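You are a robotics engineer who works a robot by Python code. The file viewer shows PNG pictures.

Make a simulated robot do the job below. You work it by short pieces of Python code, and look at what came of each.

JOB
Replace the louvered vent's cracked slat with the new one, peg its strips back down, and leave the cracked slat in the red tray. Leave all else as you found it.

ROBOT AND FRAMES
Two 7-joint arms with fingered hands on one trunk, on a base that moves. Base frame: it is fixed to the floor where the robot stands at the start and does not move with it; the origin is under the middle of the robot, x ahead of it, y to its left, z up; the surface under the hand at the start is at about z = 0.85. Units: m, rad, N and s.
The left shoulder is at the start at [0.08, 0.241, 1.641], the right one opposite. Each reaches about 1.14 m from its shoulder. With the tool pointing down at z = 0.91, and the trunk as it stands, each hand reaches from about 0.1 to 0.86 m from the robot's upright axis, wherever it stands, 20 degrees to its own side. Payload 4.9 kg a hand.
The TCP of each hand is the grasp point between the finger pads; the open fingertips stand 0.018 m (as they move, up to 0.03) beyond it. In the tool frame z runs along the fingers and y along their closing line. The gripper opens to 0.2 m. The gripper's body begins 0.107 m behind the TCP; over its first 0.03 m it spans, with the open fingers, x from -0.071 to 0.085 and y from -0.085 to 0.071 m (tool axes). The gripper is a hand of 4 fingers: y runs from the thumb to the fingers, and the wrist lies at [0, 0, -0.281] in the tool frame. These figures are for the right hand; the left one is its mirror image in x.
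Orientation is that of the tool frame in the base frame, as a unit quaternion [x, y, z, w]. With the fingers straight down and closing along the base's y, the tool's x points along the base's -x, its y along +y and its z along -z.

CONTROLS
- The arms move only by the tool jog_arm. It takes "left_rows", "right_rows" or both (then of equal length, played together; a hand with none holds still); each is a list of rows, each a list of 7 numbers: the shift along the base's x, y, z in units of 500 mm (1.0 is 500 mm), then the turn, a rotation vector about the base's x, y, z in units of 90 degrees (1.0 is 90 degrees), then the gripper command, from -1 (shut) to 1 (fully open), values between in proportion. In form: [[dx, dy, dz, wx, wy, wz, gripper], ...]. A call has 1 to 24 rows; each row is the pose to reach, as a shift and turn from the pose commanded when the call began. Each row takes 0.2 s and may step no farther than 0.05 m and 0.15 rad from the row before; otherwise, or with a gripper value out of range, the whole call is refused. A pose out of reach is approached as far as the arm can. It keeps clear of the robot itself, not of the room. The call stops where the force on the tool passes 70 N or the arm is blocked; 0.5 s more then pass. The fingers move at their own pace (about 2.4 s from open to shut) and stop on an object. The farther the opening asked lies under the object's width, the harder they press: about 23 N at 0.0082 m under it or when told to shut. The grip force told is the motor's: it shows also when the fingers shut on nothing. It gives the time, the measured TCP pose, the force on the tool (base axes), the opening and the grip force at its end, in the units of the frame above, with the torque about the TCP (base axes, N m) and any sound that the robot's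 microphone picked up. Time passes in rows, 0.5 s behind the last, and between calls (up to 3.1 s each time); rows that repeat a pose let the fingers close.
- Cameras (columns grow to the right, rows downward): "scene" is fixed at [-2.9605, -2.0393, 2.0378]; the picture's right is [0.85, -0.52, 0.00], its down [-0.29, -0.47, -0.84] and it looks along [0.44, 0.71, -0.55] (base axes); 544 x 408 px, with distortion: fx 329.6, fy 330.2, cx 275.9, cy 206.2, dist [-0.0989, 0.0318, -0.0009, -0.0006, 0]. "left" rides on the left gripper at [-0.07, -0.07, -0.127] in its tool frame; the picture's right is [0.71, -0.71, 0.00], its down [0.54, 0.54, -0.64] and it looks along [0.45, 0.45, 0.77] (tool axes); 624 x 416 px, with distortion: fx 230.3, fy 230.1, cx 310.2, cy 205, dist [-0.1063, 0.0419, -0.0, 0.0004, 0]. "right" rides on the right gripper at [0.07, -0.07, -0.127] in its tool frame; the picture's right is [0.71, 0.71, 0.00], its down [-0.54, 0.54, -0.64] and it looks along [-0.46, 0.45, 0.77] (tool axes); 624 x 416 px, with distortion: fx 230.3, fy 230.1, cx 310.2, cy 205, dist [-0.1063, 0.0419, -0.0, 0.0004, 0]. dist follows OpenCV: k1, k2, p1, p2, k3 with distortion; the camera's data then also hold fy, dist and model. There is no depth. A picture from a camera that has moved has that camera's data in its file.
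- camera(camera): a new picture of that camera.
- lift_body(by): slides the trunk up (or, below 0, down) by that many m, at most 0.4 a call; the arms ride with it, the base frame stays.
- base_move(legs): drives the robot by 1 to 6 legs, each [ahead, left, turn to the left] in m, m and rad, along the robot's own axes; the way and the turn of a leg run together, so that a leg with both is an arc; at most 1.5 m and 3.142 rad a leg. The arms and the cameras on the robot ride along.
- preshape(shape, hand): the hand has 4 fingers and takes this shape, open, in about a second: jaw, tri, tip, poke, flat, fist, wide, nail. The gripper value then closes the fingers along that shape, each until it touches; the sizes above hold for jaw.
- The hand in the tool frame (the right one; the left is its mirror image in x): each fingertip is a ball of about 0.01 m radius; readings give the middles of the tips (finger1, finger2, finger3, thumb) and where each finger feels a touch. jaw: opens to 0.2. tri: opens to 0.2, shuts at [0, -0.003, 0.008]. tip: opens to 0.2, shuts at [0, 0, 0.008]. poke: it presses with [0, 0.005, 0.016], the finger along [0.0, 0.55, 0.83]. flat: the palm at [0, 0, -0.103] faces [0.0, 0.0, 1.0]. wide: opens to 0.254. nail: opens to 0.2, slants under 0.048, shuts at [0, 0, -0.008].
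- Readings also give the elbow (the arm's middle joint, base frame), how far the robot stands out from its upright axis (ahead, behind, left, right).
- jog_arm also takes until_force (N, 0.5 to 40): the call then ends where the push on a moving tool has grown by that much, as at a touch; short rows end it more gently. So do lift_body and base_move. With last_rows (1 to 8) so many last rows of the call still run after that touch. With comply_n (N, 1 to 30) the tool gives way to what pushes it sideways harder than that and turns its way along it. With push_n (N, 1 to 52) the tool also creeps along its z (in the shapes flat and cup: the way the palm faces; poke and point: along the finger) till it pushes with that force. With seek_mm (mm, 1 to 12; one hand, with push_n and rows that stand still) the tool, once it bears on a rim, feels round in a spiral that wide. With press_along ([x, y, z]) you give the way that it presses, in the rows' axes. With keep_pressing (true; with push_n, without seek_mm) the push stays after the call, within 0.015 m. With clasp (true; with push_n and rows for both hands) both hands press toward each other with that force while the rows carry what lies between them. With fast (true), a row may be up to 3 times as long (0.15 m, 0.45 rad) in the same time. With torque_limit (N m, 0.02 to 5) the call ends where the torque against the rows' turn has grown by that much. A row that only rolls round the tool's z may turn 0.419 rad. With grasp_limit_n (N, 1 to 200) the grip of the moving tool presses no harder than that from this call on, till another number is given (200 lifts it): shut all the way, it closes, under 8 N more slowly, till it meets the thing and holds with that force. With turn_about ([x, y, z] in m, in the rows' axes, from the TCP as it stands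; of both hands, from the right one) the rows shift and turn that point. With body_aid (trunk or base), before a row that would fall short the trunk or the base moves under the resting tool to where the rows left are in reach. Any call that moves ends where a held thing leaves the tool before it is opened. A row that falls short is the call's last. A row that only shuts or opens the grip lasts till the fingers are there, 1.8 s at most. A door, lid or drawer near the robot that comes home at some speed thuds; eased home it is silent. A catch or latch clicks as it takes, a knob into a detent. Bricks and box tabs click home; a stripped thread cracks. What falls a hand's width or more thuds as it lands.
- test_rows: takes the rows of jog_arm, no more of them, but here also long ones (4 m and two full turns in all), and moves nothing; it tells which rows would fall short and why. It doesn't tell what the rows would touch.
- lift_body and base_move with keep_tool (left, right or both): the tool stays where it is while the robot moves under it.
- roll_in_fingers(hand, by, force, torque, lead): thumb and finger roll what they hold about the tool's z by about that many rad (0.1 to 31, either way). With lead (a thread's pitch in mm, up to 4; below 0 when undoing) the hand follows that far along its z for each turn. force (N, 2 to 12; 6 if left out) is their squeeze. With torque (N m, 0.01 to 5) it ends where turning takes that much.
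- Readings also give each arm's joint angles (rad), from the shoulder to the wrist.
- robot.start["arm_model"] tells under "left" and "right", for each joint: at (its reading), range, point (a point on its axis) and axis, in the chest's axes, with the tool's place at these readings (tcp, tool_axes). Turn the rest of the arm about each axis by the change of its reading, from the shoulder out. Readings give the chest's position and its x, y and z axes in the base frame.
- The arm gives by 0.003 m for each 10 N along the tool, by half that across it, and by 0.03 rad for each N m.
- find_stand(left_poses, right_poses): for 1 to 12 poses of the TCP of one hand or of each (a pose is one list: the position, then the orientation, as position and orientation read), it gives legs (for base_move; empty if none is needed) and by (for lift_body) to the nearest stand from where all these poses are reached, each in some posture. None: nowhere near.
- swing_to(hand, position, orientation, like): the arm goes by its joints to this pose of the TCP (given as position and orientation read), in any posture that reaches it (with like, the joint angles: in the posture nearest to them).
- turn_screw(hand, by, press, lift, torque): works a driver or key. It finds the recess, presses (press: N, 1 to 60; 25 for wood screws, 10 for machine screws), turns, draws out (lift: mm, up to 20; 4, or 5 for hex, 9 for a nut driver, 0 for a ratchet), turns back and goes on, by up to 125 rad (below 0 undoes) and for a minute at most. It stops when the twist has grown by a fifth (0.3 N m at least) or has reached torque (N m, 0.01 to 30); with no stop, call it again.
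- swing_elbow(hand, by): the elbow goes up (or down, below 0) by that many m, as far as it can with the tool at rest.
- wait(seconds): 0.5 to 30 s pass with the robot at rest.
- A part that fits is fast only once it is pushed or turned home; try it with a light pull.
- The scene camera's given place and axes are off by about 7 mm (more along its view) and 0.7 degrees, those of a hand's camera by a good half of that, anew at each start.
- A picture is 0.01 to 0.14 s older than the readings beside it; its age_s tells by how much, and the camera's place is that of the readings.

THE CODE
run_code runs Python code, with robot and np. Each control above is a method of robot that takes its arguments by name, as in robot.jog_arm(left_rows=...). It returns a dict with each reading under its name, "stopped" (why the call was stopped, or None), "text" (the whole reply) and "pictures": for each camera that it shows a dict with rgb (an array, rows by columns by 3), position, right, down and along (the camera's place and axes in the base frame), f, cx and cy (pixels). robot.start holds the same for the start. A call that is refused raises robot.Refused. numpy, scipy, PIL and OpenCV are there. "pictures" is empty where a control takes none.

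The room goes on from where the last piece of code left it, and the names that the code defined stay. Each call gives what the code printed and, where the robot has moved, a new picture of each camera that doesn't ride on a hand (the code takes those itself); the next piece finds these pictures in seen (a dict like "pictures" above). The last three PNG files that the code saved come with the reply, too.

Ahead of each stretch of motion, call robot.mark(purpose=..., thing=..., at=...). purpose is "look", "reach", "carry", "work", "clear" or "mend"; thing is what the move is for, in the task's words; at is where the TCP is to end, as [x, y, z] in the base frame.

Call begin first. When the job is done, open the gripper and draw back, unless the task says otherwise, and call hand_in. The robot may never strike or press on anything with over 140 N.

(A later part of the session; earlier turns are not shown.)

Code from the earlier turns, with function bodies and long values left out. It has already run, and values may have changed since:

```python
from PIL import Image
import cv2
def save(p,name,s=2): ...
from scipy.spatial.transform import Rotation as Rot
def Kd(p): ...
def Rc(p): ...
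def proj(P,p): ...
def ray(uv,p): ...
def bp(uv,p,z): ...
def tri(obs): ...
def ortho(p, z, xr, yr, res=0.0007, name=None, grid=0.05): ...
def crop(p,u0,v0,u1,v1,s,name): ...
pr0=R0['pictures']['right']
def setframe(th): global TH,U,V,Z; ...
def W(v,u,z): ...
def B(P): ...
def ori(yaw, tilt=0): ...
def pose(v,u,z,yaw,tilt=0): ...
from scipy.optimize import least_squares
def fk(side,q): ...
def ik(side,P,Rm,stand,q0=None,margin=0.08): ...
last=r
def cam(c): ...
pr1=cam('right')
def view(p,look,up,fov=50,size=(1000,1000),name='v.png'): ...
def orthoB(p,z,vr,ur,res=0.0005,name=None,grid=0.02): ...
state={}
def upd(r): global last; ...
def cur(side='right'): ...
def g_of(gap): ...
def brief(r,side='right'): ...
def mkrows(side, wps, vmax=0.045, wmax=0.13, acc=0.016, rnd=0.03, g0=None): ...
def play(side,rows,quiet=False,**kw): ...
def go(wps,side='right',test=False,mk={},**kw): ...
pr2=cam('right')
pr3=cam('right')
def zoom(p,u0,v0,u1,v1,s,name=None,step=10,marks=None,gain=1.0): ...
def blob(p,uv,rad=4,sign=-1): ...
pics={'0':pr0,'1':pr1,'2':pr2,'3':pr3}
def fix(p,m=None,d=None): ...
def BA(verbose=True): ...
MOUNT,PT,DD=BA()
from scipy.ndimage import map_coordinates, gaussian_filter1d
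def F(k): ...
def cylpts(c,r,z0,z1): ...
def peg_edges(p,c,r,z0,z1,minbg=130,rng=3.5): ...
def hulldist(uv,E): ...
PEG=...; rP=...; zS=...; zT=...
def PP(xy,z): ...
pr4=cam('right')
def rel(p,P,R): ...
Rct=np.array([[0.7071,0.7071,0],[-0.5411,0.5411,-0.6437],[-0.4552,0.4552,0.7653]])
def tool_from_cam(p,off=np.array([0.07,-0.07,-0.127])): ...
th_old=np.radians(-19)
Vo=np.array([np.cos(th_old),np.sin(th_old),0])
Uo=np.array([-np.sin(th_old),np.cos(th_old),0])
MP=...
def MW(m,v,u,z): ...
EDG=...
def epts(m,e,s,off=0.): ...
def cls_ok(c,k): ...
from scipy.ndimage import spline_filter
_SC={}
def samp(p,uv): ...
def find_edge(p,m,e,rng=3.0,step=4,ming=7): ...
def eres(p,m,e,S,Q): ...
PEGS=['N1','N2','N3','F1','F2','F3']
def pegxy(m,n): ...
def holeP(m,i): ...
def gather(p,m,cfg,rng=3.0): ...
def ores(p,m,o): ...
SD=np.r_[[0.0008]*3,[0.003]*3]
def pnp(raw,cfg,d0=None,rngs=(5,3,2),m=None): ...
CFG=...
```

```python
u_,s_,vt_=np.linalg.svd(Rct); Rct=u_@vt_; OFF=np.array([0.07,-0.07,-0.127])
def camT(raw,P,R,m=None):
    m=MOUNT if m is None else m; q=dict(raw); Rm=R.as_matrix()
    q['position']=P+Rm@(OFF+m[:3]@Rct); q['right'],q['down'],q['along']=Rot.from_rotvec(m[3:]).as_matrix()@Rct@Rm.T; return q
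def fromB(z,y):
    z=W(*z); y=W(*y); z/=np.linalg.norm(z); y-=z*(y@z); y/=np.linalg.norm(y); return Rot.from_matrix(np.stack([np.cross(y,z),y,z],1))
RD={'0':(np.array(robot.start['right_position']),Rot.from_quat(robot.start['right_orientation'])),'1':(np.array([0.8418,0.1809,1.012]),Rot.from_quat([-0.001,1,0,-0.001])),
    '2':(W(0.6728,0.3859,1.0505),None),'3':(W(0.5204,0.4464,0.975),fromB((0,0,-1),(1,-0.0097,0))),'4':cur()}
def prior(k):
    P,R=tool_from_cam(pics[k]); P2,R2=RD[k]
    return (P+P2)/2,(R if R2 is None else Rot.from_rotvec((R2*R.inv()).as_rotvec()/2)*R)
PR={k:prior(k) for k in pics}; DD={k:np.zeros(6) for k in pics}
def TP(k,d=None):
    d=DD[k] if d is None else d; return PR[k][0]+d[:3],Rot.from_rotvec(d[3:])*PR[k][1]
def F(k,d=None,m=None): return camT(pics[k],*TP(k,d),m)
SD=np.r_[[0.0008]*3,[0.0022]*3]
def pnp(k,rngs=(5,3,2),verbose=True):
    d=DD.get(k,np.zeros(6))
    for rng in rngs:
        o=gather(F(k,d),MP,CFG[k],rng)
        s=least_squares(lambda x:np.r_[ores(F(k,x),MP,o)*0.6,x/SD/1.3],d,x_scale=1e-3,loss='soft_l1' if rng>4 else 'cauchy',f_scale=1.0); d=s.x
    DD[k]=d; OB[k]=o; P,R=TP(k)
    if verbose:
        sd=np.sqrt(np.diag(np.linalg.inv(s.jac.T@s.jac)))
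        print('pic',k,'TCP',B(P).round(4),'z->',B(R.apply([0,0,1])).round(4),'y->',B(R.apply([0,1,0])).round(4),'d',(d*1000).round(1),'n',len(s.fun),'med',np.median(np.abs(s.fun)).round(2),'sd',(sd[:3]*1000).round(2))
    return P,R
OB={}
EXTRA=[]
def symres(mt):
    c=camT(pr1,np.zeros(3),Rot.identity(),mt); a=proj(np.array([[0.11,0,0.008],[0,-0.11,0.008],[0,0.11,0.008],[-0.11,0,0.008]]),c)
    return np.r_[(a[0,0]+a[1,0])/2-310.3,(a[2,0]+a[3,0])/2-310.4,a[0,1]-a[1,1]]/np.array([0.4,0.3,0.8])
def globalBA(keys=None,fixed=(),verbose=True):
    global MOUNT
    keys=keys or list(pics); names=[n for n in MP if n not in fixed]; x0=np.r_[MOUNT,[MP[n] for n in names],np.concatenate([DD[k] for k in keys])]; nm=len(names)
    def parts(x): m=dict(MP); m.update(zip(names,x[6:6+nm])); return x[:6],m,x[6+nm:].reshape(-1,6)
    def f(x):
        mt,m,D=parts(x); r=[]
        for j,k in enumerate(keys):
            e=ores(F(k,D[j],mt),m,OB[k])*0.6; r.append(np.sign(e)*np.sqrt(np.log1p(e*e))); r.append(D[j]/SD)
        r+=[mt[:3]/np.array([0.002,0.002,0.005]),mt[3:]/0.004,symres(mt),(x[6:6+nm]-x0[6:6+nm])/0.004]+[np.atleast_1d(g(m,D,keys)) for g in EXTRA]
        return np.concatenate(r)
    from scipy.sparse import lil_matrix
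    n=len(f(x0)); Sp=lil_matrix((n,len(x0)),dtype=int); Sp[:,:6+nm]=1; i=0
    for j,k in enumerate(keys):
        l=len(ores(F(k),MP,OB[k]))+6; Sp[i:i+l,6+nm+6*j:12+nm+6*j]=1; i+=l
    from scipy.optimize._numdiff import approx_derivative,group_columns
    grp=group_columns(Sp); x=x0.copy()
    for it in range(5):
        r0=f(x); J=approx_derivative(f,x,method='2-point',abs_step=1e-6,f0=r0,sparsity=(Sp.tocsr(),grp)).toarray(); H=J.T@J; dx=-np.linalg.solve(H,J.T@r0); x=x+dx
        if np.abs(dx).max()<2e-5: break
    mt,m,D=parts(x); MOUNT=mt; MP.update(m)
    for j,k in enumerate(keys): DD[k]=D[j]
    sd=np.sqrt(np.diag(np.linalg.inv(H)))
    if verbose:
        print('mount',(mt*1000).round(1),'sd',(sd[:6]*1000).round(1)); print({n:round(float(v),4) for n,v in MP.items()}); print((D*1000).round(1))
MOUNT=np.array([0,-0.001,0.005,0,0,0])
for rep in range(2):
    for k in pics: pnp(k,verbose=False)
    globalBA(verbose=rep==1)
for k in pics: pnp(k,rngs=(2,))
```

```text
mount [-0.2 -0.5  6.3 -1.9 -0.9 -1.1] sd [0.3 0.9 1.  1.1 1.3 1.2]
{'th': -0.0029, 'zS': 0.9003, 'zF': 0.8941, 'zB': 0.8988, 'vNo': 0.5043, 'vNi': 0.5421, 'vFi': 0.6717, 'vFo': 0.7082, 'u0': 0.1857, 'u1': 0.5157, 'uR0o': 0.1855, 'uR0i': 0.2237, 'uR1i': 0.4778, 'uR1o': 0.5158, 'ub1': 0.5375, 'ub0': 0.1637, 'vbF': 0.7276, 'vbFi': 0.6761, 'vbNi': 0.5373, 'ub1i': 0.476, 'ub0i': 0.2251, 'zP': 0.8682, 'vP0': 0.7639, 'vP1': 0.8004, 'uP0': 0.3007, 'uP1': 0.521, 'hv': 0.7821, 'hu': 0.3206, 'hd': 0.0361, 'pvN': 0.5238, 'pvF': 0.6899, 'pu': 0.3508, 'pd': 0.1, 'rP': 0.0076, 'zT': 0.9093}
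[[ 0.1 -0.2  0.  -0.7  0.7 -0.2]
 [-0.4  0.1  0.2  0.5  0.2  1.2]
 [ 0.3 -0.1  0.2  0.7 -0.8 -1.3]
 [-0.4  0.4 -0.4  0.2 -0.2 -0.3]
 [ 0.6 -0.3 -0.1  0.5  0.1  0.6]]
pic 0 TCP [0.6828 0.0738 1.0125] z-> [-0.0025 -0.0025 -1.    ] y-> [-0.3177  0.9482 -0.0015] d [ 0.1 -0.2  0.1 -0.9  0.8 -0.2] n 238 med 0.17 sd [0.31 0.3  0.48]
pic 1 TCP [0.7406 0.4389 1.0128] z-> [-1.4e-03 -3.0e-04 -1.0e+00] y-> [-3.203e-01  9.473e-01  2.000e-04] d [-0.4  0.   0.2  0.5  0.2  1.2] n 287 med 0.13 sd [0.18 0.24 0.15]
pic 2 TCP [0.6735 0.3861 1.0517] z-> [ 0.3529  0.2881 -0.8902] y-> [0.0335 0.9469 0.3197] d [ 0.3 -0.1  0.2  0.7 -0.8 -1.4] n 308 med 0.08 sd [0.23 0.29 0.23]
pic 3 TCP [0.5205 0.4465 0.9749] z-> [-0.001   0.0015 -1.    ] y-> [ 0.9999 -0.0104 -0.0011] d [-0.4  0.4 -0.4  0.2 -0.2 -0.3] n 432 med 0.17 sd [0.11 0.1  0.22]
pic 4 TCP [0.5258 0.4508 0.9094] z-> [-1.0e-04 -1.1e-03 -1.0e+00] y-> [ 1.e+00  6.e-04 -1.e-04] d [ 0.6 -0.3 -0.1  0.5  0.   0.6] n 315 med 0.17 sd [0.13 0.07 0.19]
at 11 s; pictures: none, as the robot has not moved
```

```python
EST={'right':TP('4')}
def rd(side='right'): return np.array(last[side+'_position']),Rot.from_quat(last[side+'_orientation'])
def cur(side='right'): return EST[side] if side in EST else rd(side)
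def go(wps,side='right',test=False,mk={},hold=0,**kw):
    rows=mkrows(side,wps,**mk)
    if test:
        print(len(rows),'rows',robot.test_rows(**{side+'_rows':rows[np.unique(np.linspace(0,len(rows)-1,min(24,len(rows))).round().astype(int))].tolist()})['text'].split('\nright fingertips')[0]); return
    if hold: rows=np.vstack([rows]+[rows[-1:]]*hold)
    r=play(side,rows,**kw)
    if r['stopped'] or 'push_n' in kw or 'comply_n' in kw: EST[side]=rd(side)
    else: EST[side]=(np.array(wps[-1][0],float),wps[-1][1])
    return r
def still(n,g,side='right',**kw):
    r=play(side,[[0,0,0,0,0,0,g]]*n,**kw)
    if r['stopped'] or 'push_n' in kw or 'comply_n' in kw: EST[side]=rd(side)
    return r
SCENE=dict(edges=list(EDG),pegs=list(PEGS),holes=list(range(6)))
def look(pegs=None,holes=None,edges=None,setest=True,verbose=True):
    k=str(len(pics)); pics[k]=cam('right'); RD[k]=rd(); PR[k]=prior(k); DD[k]=np.zeros(6)
    CFG[k]=dict(edges=list(SCENE['edges'] if edges is None else edges),pegs=list(SCENE['pegs'] if pegs is None else pegs),holes=list(SCENE['holes'] if holes is None else holes))
    P,R=pnp(k,verbose=verbose)
    if verbose and 'right' in EST: print('   vs tracked',(B(P-EST['right'][0])*1000).round(1),(B((R*EST['right'][1].inv()).as_rotvec())*1000).round(1))
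    if setest: EST['right']=(P,R)
    return k
RP=ori(-90+np.degrees(MP['th']))
pg=pegxy(MP,'N3')
go([(PP(pg,MP['zS']+0.004),RP,g_of(0.025),0.004)])
still(4,g_of(0.025),push_n=3)
robot.mark(purpose='work',thing='peg of the near strip',at=PP(pg,0.94).tolist())
still(3,-1,push_n=3,grasp_limit_n=12)
k=look(pegs=['N1','N2','F1','F2','F3'],holes=[])
zoom(pics[k],230,140,400,280,7,'a.png',marks=proj(cylpts(pg,MP['rP'],MP['zS']+0.001,MP['zT'])[::2],F(k)))
```

```text
t 11.8 stop None | B [0.5225 0.45   0.9031] z-> [ 0.    -0.003 -1.   ] y-> [1.    0.002 0.   ] | F [ 0.8 -0.1  0.3] T [-0.03 -0.   -0.01] | gap 0.0248 gf 0.0
    right_fingertips: [[0.1458, -0.0002, -0.0131], [0.0004, 0.0223, -0.0085], [-0.1465, -0.0001, -0.0133], [0.0, -0.023, -0.007]]
    right_joint angles: [-0.049, -0.089, -0.342, 1.74, -0.031, -1.653, 0.714]
    right joints allow a turn about the tool's z of: [2.269, -3.665]
t 12.8 stop None | B [0.5224 0.4502 0.901 ] z-> [ 0.002 -0.001 -1.   ] y-> [1.    0.002 0.002] | F [0.4 0.9 2.3] T [-0.    0.04  0.03] | gap 0.0253 gf 0.1
    right_mean force: [-0.47, 0.31, 0.93]
    right_fingertips: [[0.1458, -0.0002, -0.0131], [0.0004, 0.0223, -0.0085], [-0.1465, -0.0001, -0.0133], [0.0007, -0.022, -0.0079]]
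    right_touch: [-, [-0.0012, 0.0151, 0.0009], -, [-0.0001, -0.0154, 0.001]]
    right_joint angles: [-0.049, -0.089, -0.342, 1.735, -0.031, -1.646, 0.714]
    right joints allow a turn about the tool's z of: [2.269, -3.665]
t 13.9 stop None | B [0.5234 0.4508 0.9012] z-> [ 0.    -0.003 -1.   ] y-> [1.    0.002 0.   ] | F [ 0.6 -1.2  2.1] T [-0.03  0.02  0.02] | gap 0.0146 gf 12.5
    right_mean force: [0.17, -0.27, 3.33]
    right_fingertips: [[0.1416, 0.0007, -0.0093], [-0.0003, 0.0165, -0.0095], [-0.1409, 0.0, -0.0092], [0.0009, -0.0147, -0.0091]]
    right_touch: [-, [-0.0006, 0.0089, -0.0075], [-0.141, 0.0, -0.0003], [-0.0001, -0.0093, -0.007]]
    right_joint angles: [-0.049, -0.089, -0.342, 1.731, -0.031, -1.644, 0.716]
    right joints allow a turn about the tool's z of: [2.269, -3.665]
pic 5 TCP [0.5238 0.4502 0.9002] z-> [ 8.e-04 -7.e-04 -1.e+00] y-> [1.e+00 4.e-04 8.e-04] d [ 0.6 -0.1 -0.6  0.7 -0.6 -0.5] n 294 med 0.21 sd [0.16 0.07 0.21]
   vs tracked [ 0.4 -0.5 -1. ] [ 2.1 -0.3 -1.5]
at 14 s; pictures: scene, a.png
```

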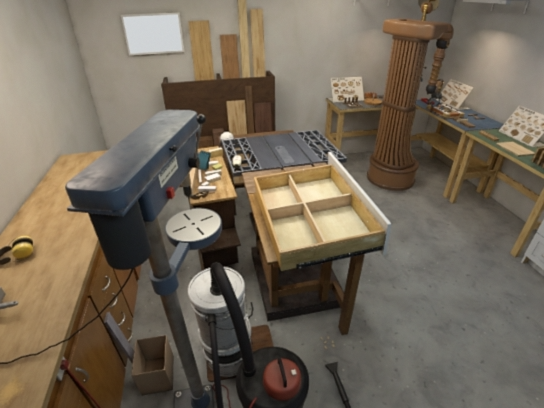

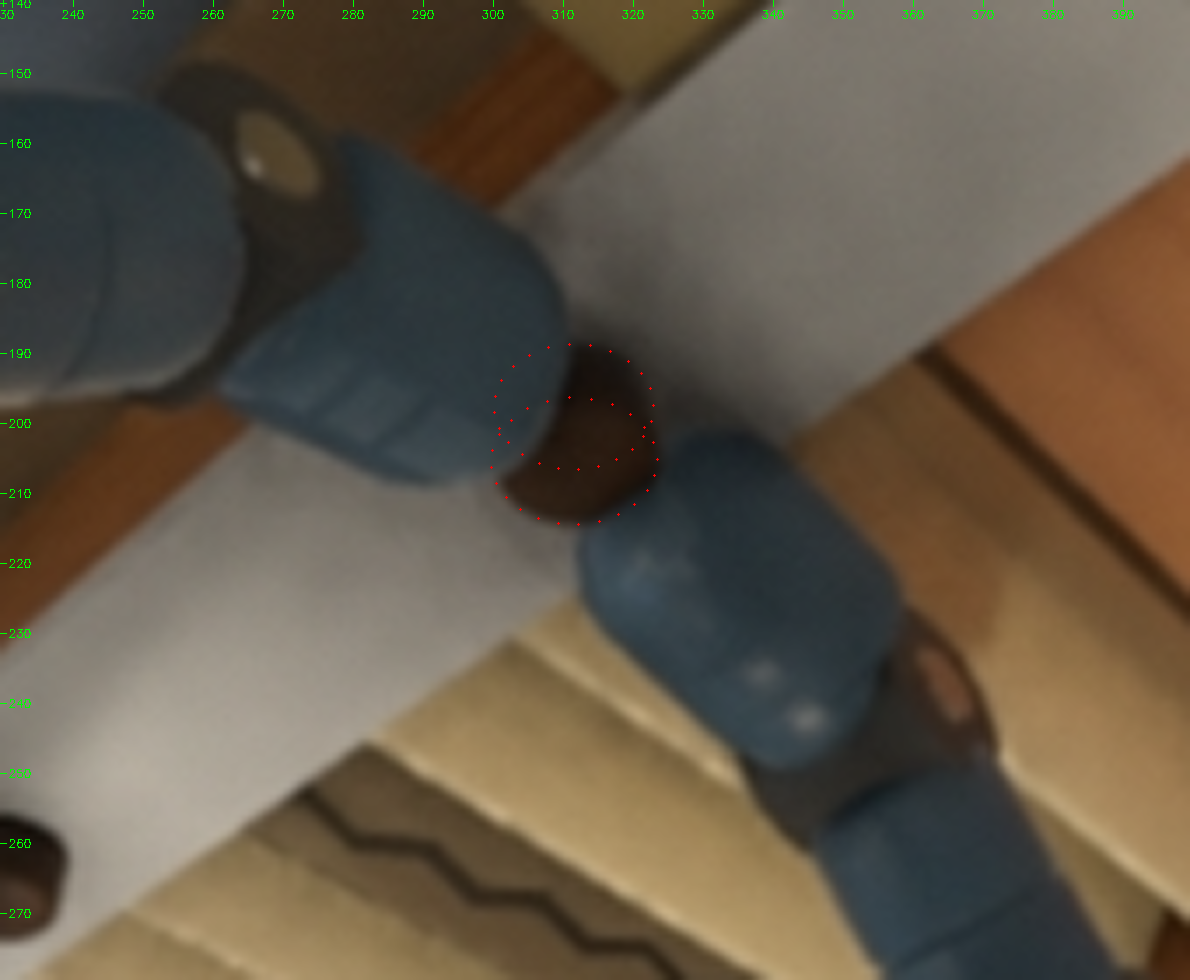

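```python
P,R=cur(); GR={'N3':(P.copy(),R)}
go([(P+Z*0.008,R,-1,0.003)],hold=2,mk=dict(acc=0.002))
k=look(pegs=['N1','N2','F1','F2','F3'],holes=[])
zoom(pics[k],230,140,400,280,7,'a.png',marks=proj(cylpts(pg,MP['rP'],MP['zS']+0.001,MP['zT'])[::2],F(k)))
def sideview(k,x,yr=(-0.1,0.1),zr=(-0.11,0.04),res=0.0002,name='b.png'):
    c=camT(pics[k],np.zeros(3),Rot.identity()); ys=np.arange(*yr,res); zs=np.arange(*zr,res); Y,Zz=np.meshgrid(ys,zs)
    uv=proj(np.stack([Y*0+x,Y,Zz],-1),c).astype(np.float32); im=np.ascontiguousarray(cv2.remap(pics[k]['rgb'],uv[...,0],uv[...,1],cv2.INTER_CUBIC))
    for y in np.arange(yr[0],yr[1],0.01):
        for z in np.arange(zr[0],zr[1],0.01): cv2.drawMarker(im,(int(round((y-yr[0])/res)),int(round((z-zr[0])/res))),(0,255,0),0,4,1)
        cv2.putText(im,'%d'%round(y*1000),(int((y-yr[0])/res)-10,12),0,0.4,(0,255,0),1)
    for z in np.arange(zr[0],zr[1],0.01): cv2.putText(im,'%d'%round(z*1000),(2,int((z-zr[0])/res)+4),0,0.4,(0,255,0),1)
    Image.fromarray(im).save(name)
sideview(k,0.0); sideview(k,0.011,name='c.png')
```

```text
t 15.3 stop None | B [0.5229 0.45   0.9082] z-> [ 0.002 -0.014 -1.   ] y-> [ 1.    -0.001  0.002] | F [-0.8 -0.1 -0.6] T [-0.37 -0.01  0.01] | gap 0.0104 gf 11.8
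    right_mean force: [0.39, 0.39, -1.25]
    right_fingertips: [[0.1159, 0.0, 0.006], [0.0, 0.0146, -0.0074], [-0.1274, 0.0005, 0.0013], [-0.0005, -0.0145, -0.0079]]
    right_touch: [-, [0.0002, 0.0094, 0.0006], [-0.1271, 0.0, 0.0094], [0.0014, -0.0078, 0.0009]]
    right_joint angles: [-0.052, -0.086, -0.346, 1.749, -0.04, -1.67, 0.719]
    right joints allow a turn about the tool's z of: [2.269, -3.665]
pic 6 TCP [0.5234 0.4495 0.9077] z-> [ 0.0017 -0.0125 -0.9999] y-> [1.0e+00 3.0e-04 1.7e-03] d [ 0.2  0.3 -1.3  0.7 -1.   1.1] n 276 med 0.25 sd [0.18 0.1  0.25]
   vs tracked [-0.5 -0.7 -0.4] [-11.7  -1.   -0. ]
at 15 s; pictures: scene, a.png, b.png, c.png
```

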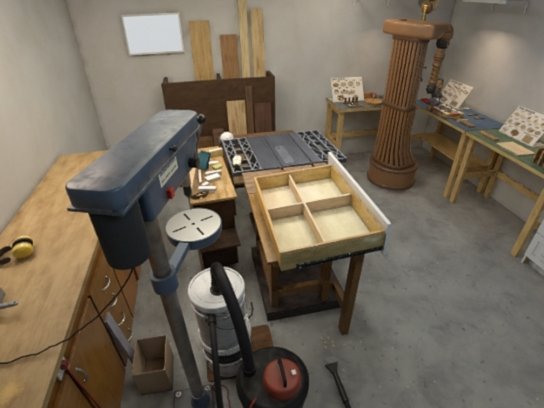

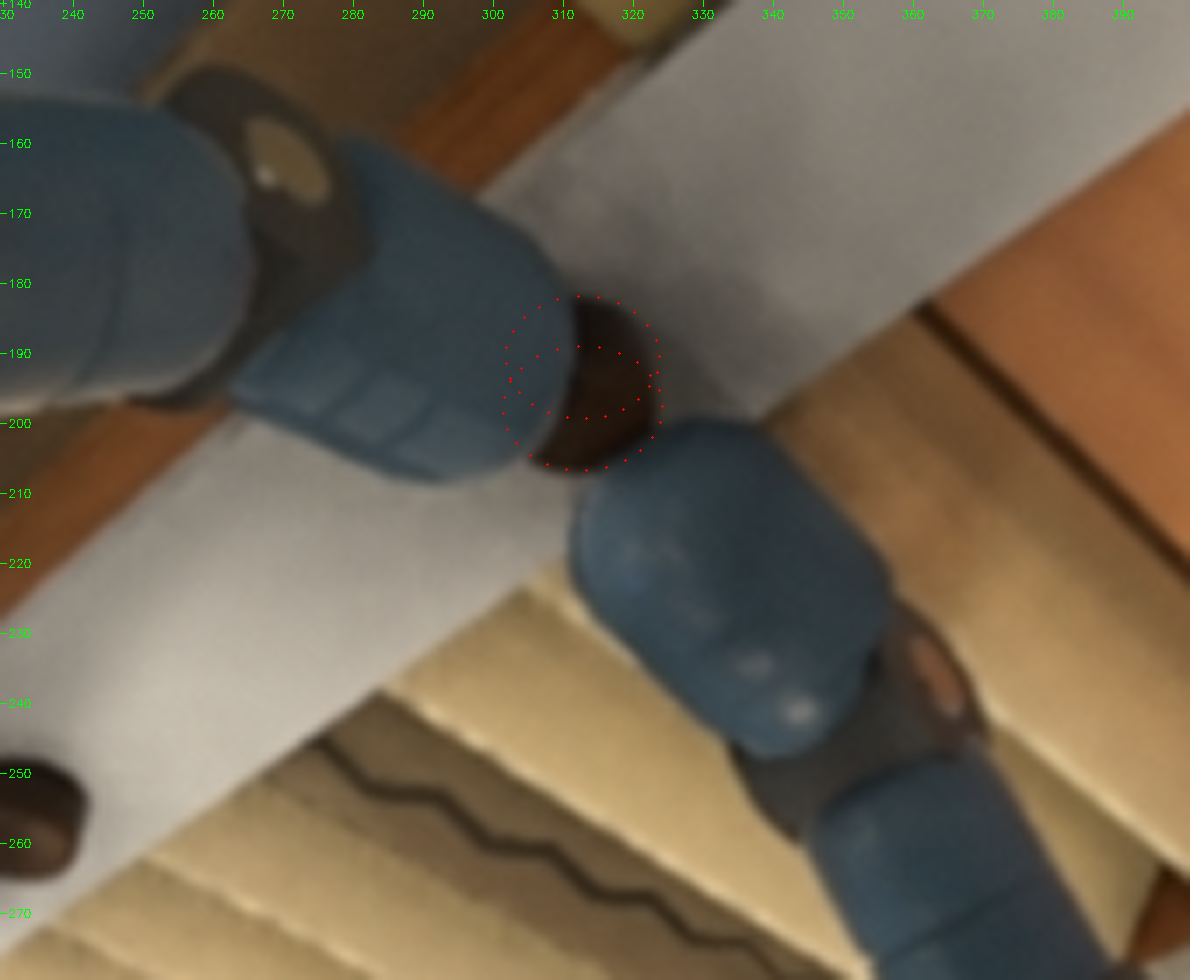

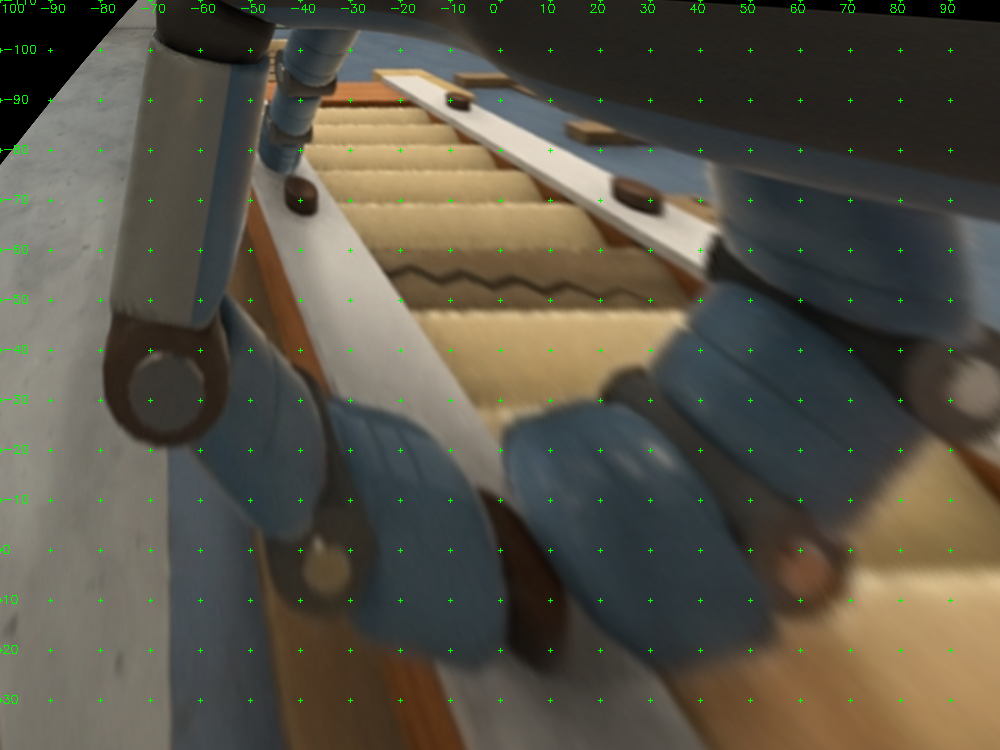

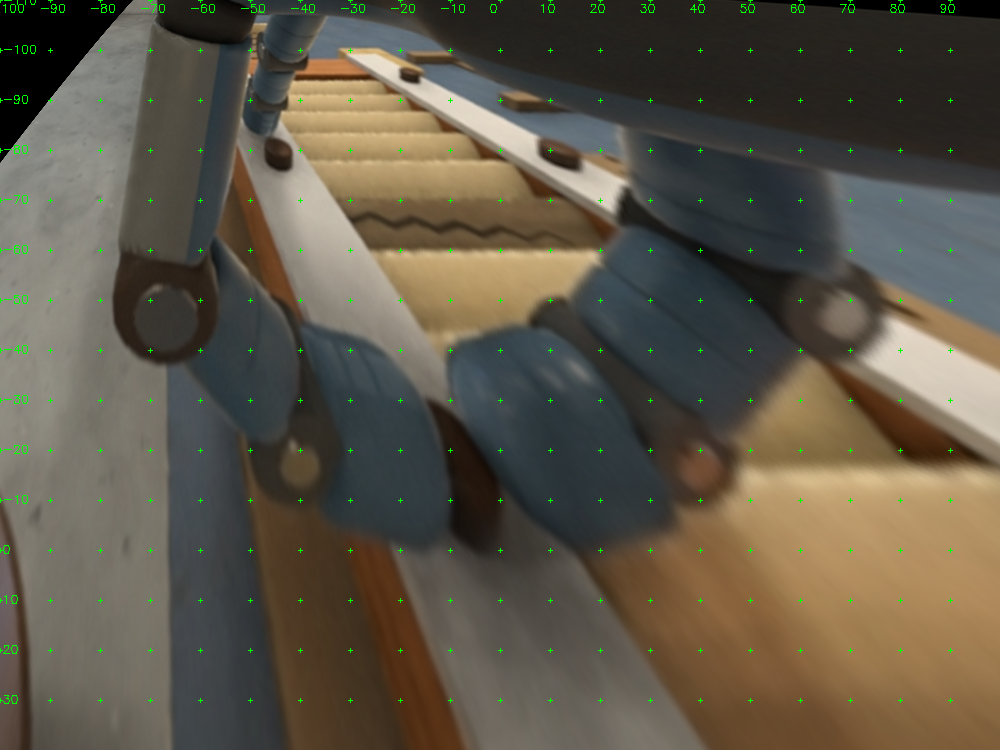

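```python
r=upd(robot.wait(seconds=0.5)); brief(r); print(r['text'])
p=cam('right'); save(p,'r.png'); save(pics['5'],'a.png')
```

```text
t 15.8 stop None | B [0.523  0.4499 0.9082] z-> [ 0.002 -0.014 -1.   ] y-> [ 1.    -0.001  0.002] | F [-0.7  0.1 -0.7] T [-0.38 -0.   -0.04] | gap 0.0104 gf 11.7
    right_mean force: [-0.17, -0.17, -1.02]
    right_fingertips: [[0.1159, 0.0, 0.006], [0.0, 0.0146, -0.0074], [-0.1274, 0.0005, 0.0013], [-0.0005, -0.0145, -0.0079]]
    right_touch: [-, [0.0017, 0.008, 0.0006], [-0.1272, -0.0006, 0.0093], [0.0014, -0.007, 0.0009]]
    right_joint angles: [-0.052, -0.086, -0.346, 1.749, -0.04, -1.67, 0.719]
t: 15.8
left_position: [0.8323, 0.7641, 1.1044]
left_orientation: [-0.003, 1.0, 0.0, -0.001]
left_ft_force: [-1.0, -0.4, -0.3]
left_mean force: [-0.22, 0.54, 0.02]
left_ft_torque: [-0.04, -0.02, 0.01]
left_finger_gap: 0.1998
left_finger_force: 0.1
left_shape: jaw
left_fingertips: [[-0.1104, -0.0003, 0.0079], [-0.0006, 0.111, 0.0083], [0.1102, 0.0004, 0.0084], [-0.0003, -0.1102, 0.0082]]
left_joint angles: [0.229, 0.419, 0.12, 1.597, -0.052, -2.012, 1.21]
left_elbow: [0.4622, 0.6245, 1.2504]
right_position: [0.6387, 0.2607, 0.9082]
right_orientation: [0.812, 0.584, -0.005, 0.005]
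right_ft_force: [-0.6, 0.3, -0.7]
right_mean force: [-0.17, -0.17, -1.02]
right_ft_torque: [-0.36, 0.12, -0.04]
right_finger_gap: 0.0104
right_finger_force: 11.7
right_shape: nail
right_fingertips: [[0.1159, 0.0, 0.006], [0.0, 0.0146, -0.0074], [-0.1274, 0.0005, 0.0013], [-0.0005, -0.0145, -0.0079]]
right_touch: [-, [0.0017, 0.008, 0.0006], [-0.1272, -0.0006, 0.0093], [0.0014, -0.007, 0.0009]]
right_joint angles: [-0.052, -0.086, -0.346, 1.749, -0.04, -1.67, 0.719]
right_elbow: [0.2526, 0.0983, 1.1931]
trunk travel left (down, up): [-0.659, 0.181]
robot x, y, heading: [0.1721, 0.3294, 0.009]
stands out: [0.783, 0.3, 0.553, 0.321]
chest position: [0.177, 0.3287, 1.641]
chest axes: [[1.0, 0.0043, -0.0033], [-0.0043, 1.0, -0.001], [0.0033, 0.001, 1.0]]
at 16 s; pictures: scene, r.png, a.png
```

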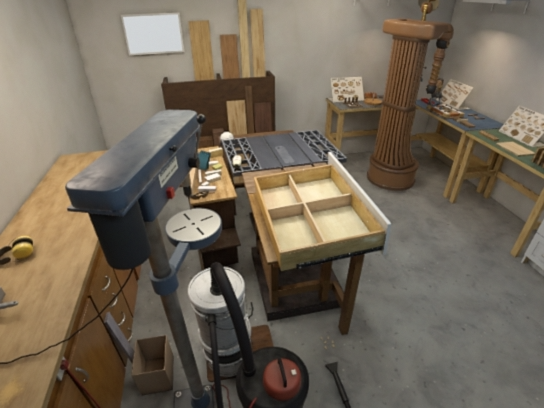

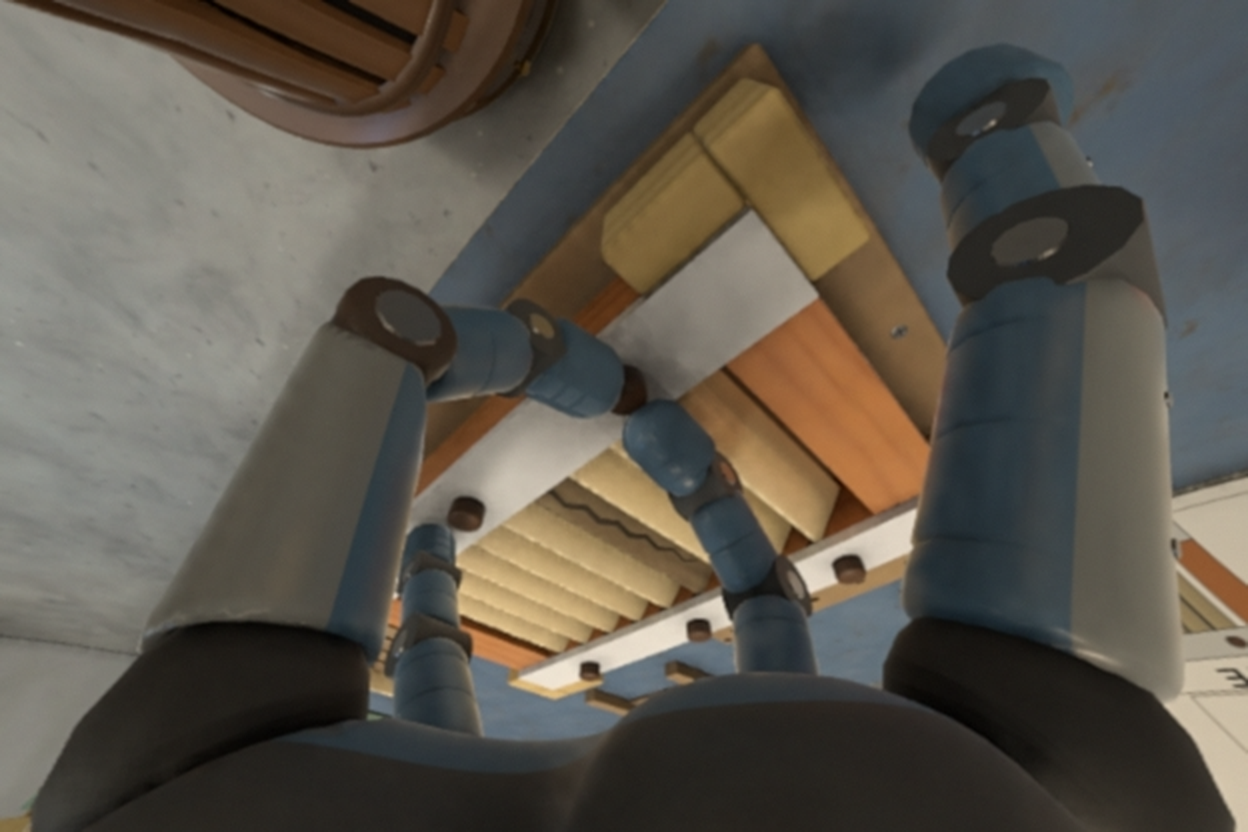

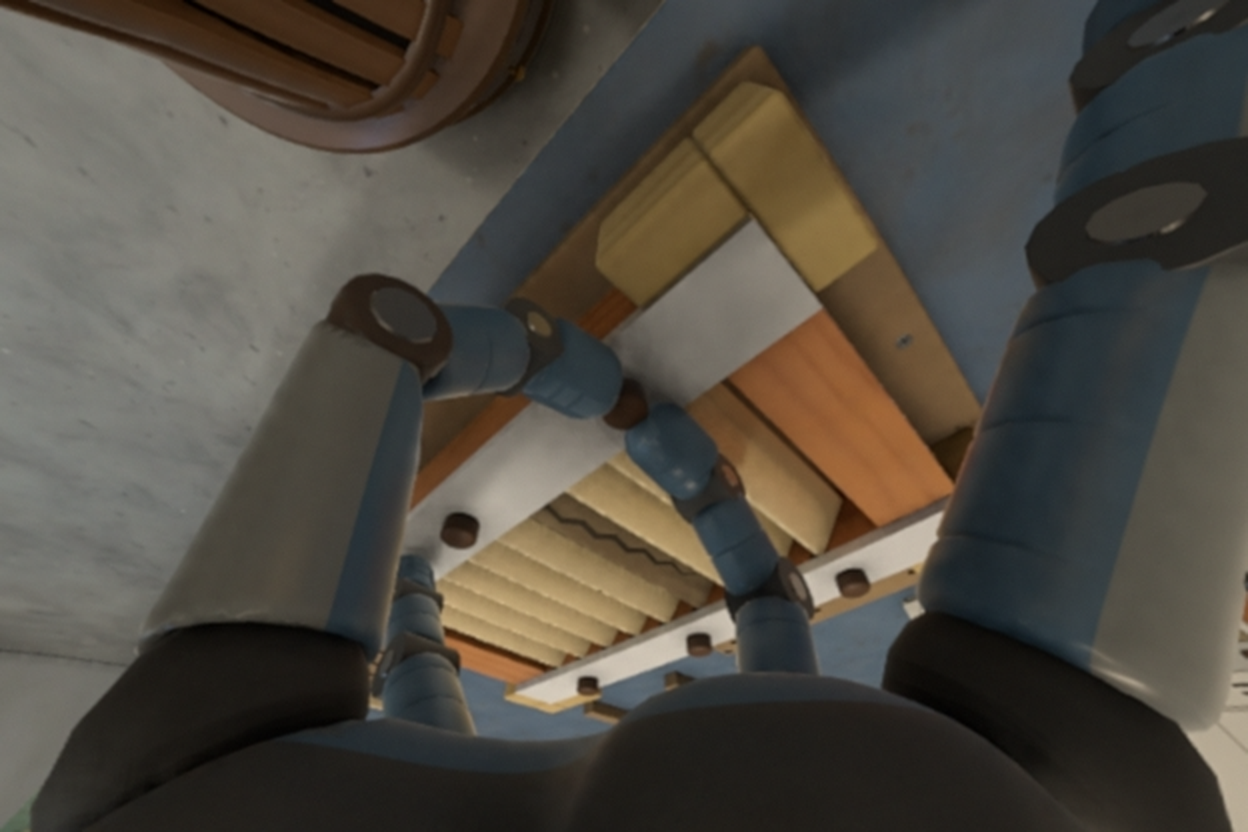

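```python
robot.mark(purpose='mend',thing='peg of the near strip',at=PP(pg,0.919).tolist())
RJ=ori(-45+np.degrees(MP['th']))
EST['right']=(GR['N3'][0]+Z*0.008,GR['N3'][1])
go([(PP(pg,0.93),RP,g_of(0.04)),(PP(pg,0.955),ori(-68),g_of(0.08))],grasp_limit_n=200)
r=upd(robot.preshape(shape='jaw',hand='right')); brief(r); state['rightg']=1.0
rows=mkrows('right',[(PP(pg,0.935),RJ,g_of(0.026))],vmax=0.014,wmax=0.04); print(len(rows))
rows[:,6]=np.maximum(g_of(0.026),np.linspace(1,-1.2,len(rows))*0+g_of(0.026))
play('right',rows); EST['right']=(PP(pg,0.935),RJ)
k=look(); save(pics[k],'r.png')
```

```text
t 17.6 stop None | B [0.5221 0.4519 0.9552] z-> [-0.001  0.003 -1.   ] y-> [0.927 0.374 0.   ] | F [0.4 0.3 0.5] T [-0.03 -0.01  0.02] | gap 0.0608 gf 0.1
    right_fingertips: [[0.1389, 0.0009, -0.0068], [0.0, 0.0464, 0.0058], [-0.1459, -0.0003, -0.0123], [0.0004, -0.0469, 0.0084]]
    right_joint angles: [-0.073, -0.082, -0.326, 1.859, -0.026, -1.778, 0.339]
    right joints allow a turn about the tool's z of: [2.618, -3.316]
t 18.6 stop None | B [0.5221 0.4518 0.9552] z-> [ 0.  0. -1.] y-> [0.928 0.372 0.   ] | F [0.6 0.8 0. ] T [-0.02  0.   -0.04] | gap 0.1909 gf 0.1
    right_fingertips: [[0.1092, 0.0005, 0.0074], [-0.0001, 0.1084, 0.0078], [-0.1117, -0.0001, 0.008], [0.0004, -0.108, 0.0094]]
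    right_joint angles: [-0.072, -0.082, -0.326, 1.859, -0.026, -1.778, 0.339]
11
t 21.3 stop None | B [0.5227 0.4512 0.9345] z-> [-0.002 -0.001 -1.   ] y-> [ 0.71   0.704 -0.003] | F [-0.1  0.3 -0.1] T [ 0.   -0.01  0.03] | gap 0.0347 gf 8.3
    right_fingertips: [[0.0253, 0.0004, 0.0087], [0.0, 0.025, 0.008], [-0.0246, 0.0, 0.0082], [0.0, -0.0289, 0.0082]]
    right_joint angles: [-0.093, -0.084, -0.305, 1.812, -0.024, -1.731, -0.061]
    right joints allow a turn about the tool's z of: [2.967, -2.967]
pic 7 TCP [0.5234 0.451  0.9356] z-> [-0.0065  0.0014 -1.    ] y-> [ 0.7103  0.7039 -0.0036] d [-0.1  0.2  0.9  3.   2.9  0.8] n 246 med 0.26 sd [0.23 0.17 0.26]
   vs tracked [-0.8 -0.   0.6] [ 1.4  6.5 -1.7]
at 21 s; pictures: scene, r.png
```

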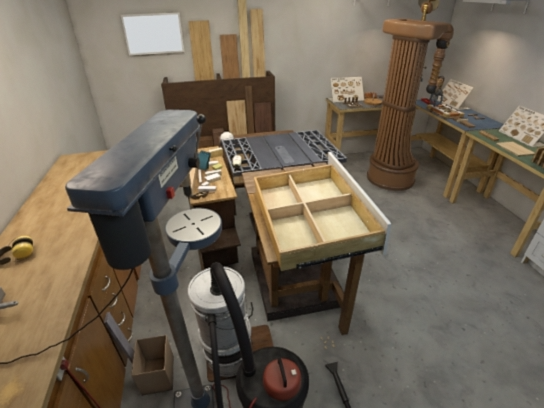

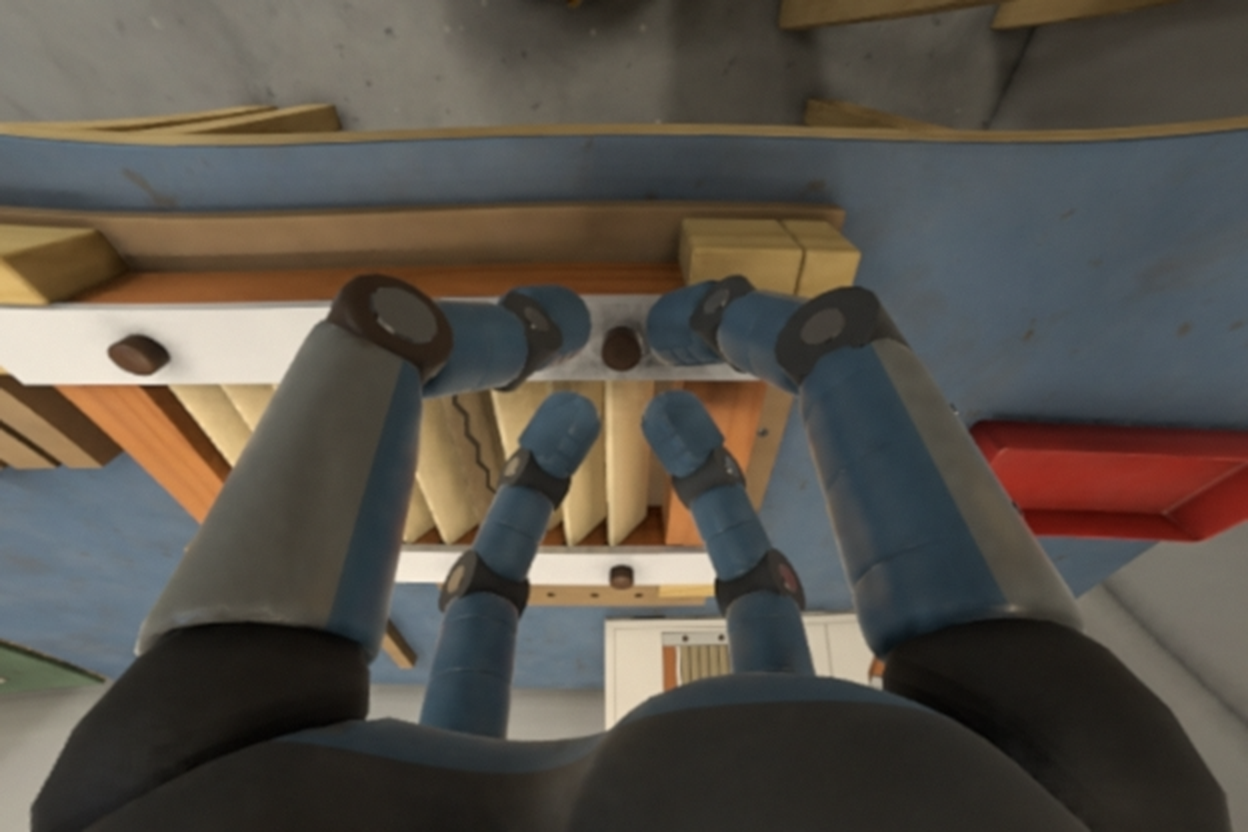

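```python
EST['right']=(PP(pg,0.935)+W(-0.0006,0,0.0003),RJ)
go([(PP(pg,0.9195),RJ,g_of(0.026),0.008)])
still(3,g_of(0.026),push_n=5)
still(3,-1,push_n=5)
k=look(pegs=['N1','F3'],holes=[]); GR['N3']=cur()
zoom(pics[k],230,120,400,260,7,'a.png',marks=proj(cylpts(pg,MP['rP'],MP['zS']+0.001,MP['zT'])[::2],F(k)))
```

```text
t 22.5 stop None | B [0.5232 0.4515 0.9196] z-> [-0.002  0.    -1.   ] y-> [ 0.711  0.703 -0.001] | F [0.5 0.4 0.6] T [-0.02 -0.03 -0.02] | gap 0.0253 gf 0.1
    right_fingertips: [[0.022, 0.0004, 0.0075], [-0.0003, 0.022, 0.0078], [-0.0221, 0.0004, 0.008], [-0.0004, -0.024, 0.0077]]
    right_joint angles: [-0.093, -0.082, -0.304, 1.773, -0.023, -1.693, -0.059]
    right joints allow a turn about the tool's z of: [2.967, -2.967]
t 23.2 stop None | B [0.5235 0.4515 0.9194] z-> [-0.002  0.    -1.   ] y-> [ 0.711  0.703 -0.001] | F [-1.2  1.   6.1] T [-0.04  0.03 -0.02] | gap 0.0254 gf 0.1
    right_mean force: [-0.62, 0.05, 5.0]
    right_fingertips: [[0.0225, 0.0, 0.0075], [0.0005, 0.0233, 0.0086], [-0.0221, 0.0004, 0.008], [-0.0004, -0.024, 0.0077]]
    right_touch: [[0.0213, 0.0014, 0.0195], [0.0002, 0.0218, 0.0186], [-0.0203, 0.0, 0.0189], [-0.0024, -0.0239, 0.0188]]
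    right_joint angles: [-0.091, -0.08, -0.304, 1.77, -0.023, -1.691, -0.061]
    right joints allow a turn about the tool's z of: [2.967, -2.967]
t 24.3 stop None | B [0.5234 0.4521 0.9196] z-> [-0.003  0.003 -1.   ] y-> [ 0.71   0.704 -0.   ] | F [-1.4  1.5  3.9] T [0.03 0.04 0.  ] | gap 0.0131 gf 23.1
    right_mean force: [-0.5, -0.15, 5.48]
    right_fingertips: [[0.015, 0.0002, 0.0077], [0.0001, 0.0125, 0.0083], [-0.0153, -0.0013, 0.0075], [0.0001, -0.0162, 0.0086]]
    right_touch: [[0.009, -0.0006, 0.012], [0.0003, 0.0059, 0.0098], [-0.0083, -0.0022, 0.0112], [0.0001, -0.0099, 0.0102]]
    right_joint angles: [-0.093, -0.08, -0.304, 1.772, -0.021, -1.693, -0.061]
    right joints allow a turn about the tool's z of: [2.967, -2.967]
pic 8 TCP [0.5255 0.4526 0.9201] z-> [-0.0067  0.0028 -1.    ] y-> [ 0.7117  0.7025 -0.0028] d [ 0.5 -0.3  0.7  1.   3.3 -1.6] n 201 med 0.23 sd [0.37 0.17 0.23]
   vs tracked [2.1 0.4 0.5] [-0.1  3.3 -2.1]
at 24 s; pictures: scene, a.png
```

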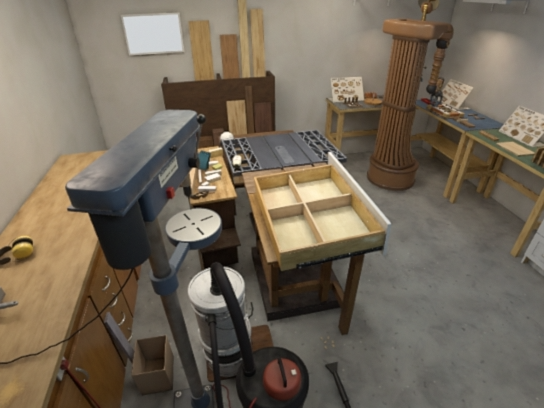

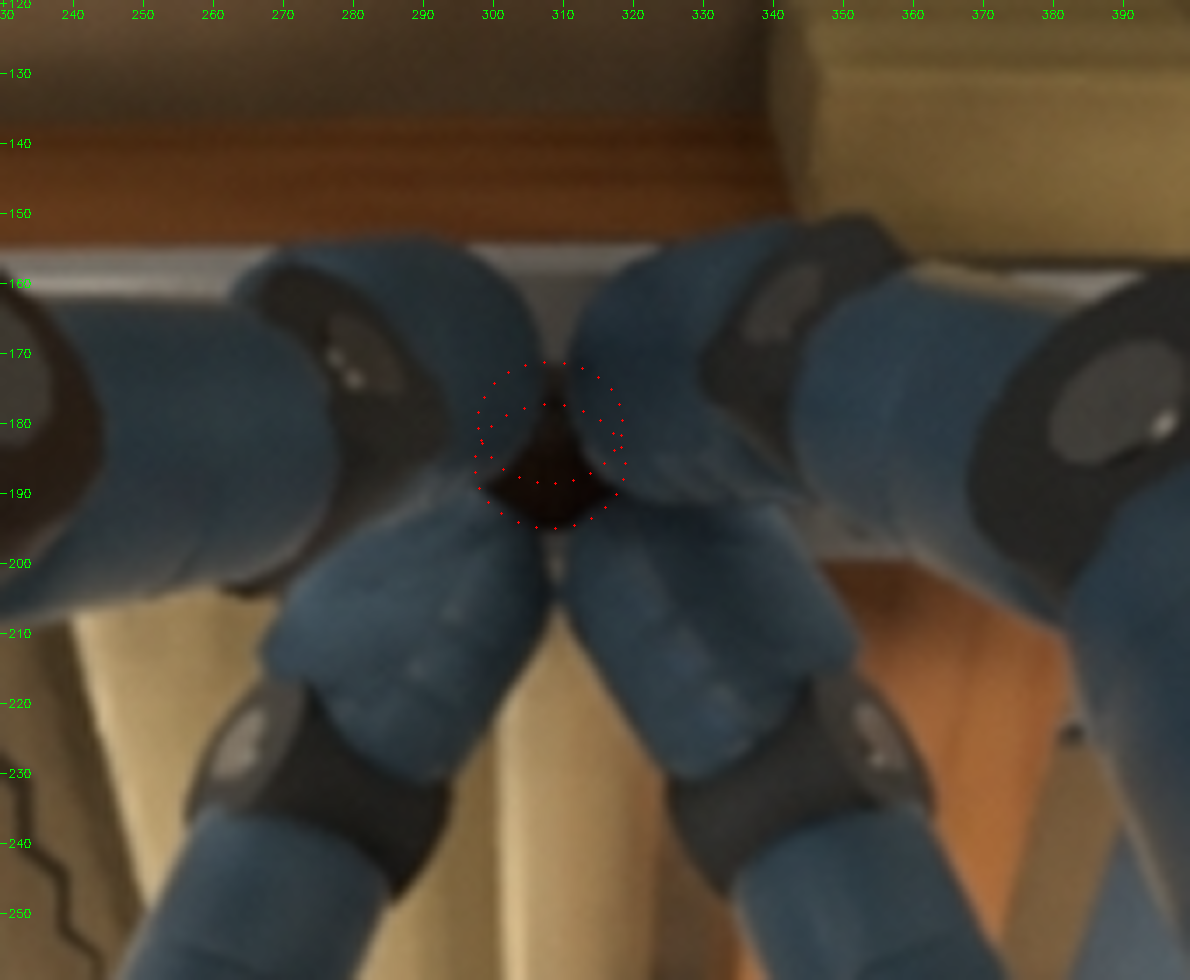

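```python
P,R=cur()
go([(P+Z*0.005,R,-1,0.002)],hold=3,mk=dict(acc=0.002))
k=look(pegs=['N1','F3'],holes=[])
zoom(pics[k],230,120,400,260,7,'a.png',marks=proj(cylpts(pg,MP['rP'],MP['zS']+0.001,MP['zT'])[::2],F(k)))
```

```text
t 26.0 stop None | B [0.5231 0.4515 0.9254] z-> [-0.002  0.    -1.   ] y-> [ 0.712  0.702 -0.001] | F [ 0.8 -0.4  3.5] T [ 0.   -0.01 -0.01] | gap 0.0055 gf 4.7
    right_mean force: [0.41, 0.48, 2.49]
    right_fingertips: [[0.0134, -0.0009, 0.0087], [-0.0004, 0.0083, 0.0079], [-0.0137, -0.0017, 0.0079], [0.0003, -0.014, 0.0088]]
    right_touch: [-, [0.0002, 0.0041, 0.0126], -, [0.0001, -0.008, 0.0115]]
    right_joint angles: [-0.093, -0.082, -0.304, 1.785, -0.023, -1.703, -0.059]
    right joints allow a turn about the tool's z of: [2.967, -2.967]
pic 9 TCP [0.5264 0.4522 0.9254] z-> [-0.0069  0.0012 -1.    ] y-> [ 0.7138  0.7003 -0.0041] d [ 1.6  0.1  0.5  1.3  4.  -2.4] n 232 med 0.36 sd [0.23 0.19 0.25]
   vs tracked [ 0.9 -0.4  0.3] [-1.6  0.2 -3. ]
at 26 s; pictures: scene, a.png
```

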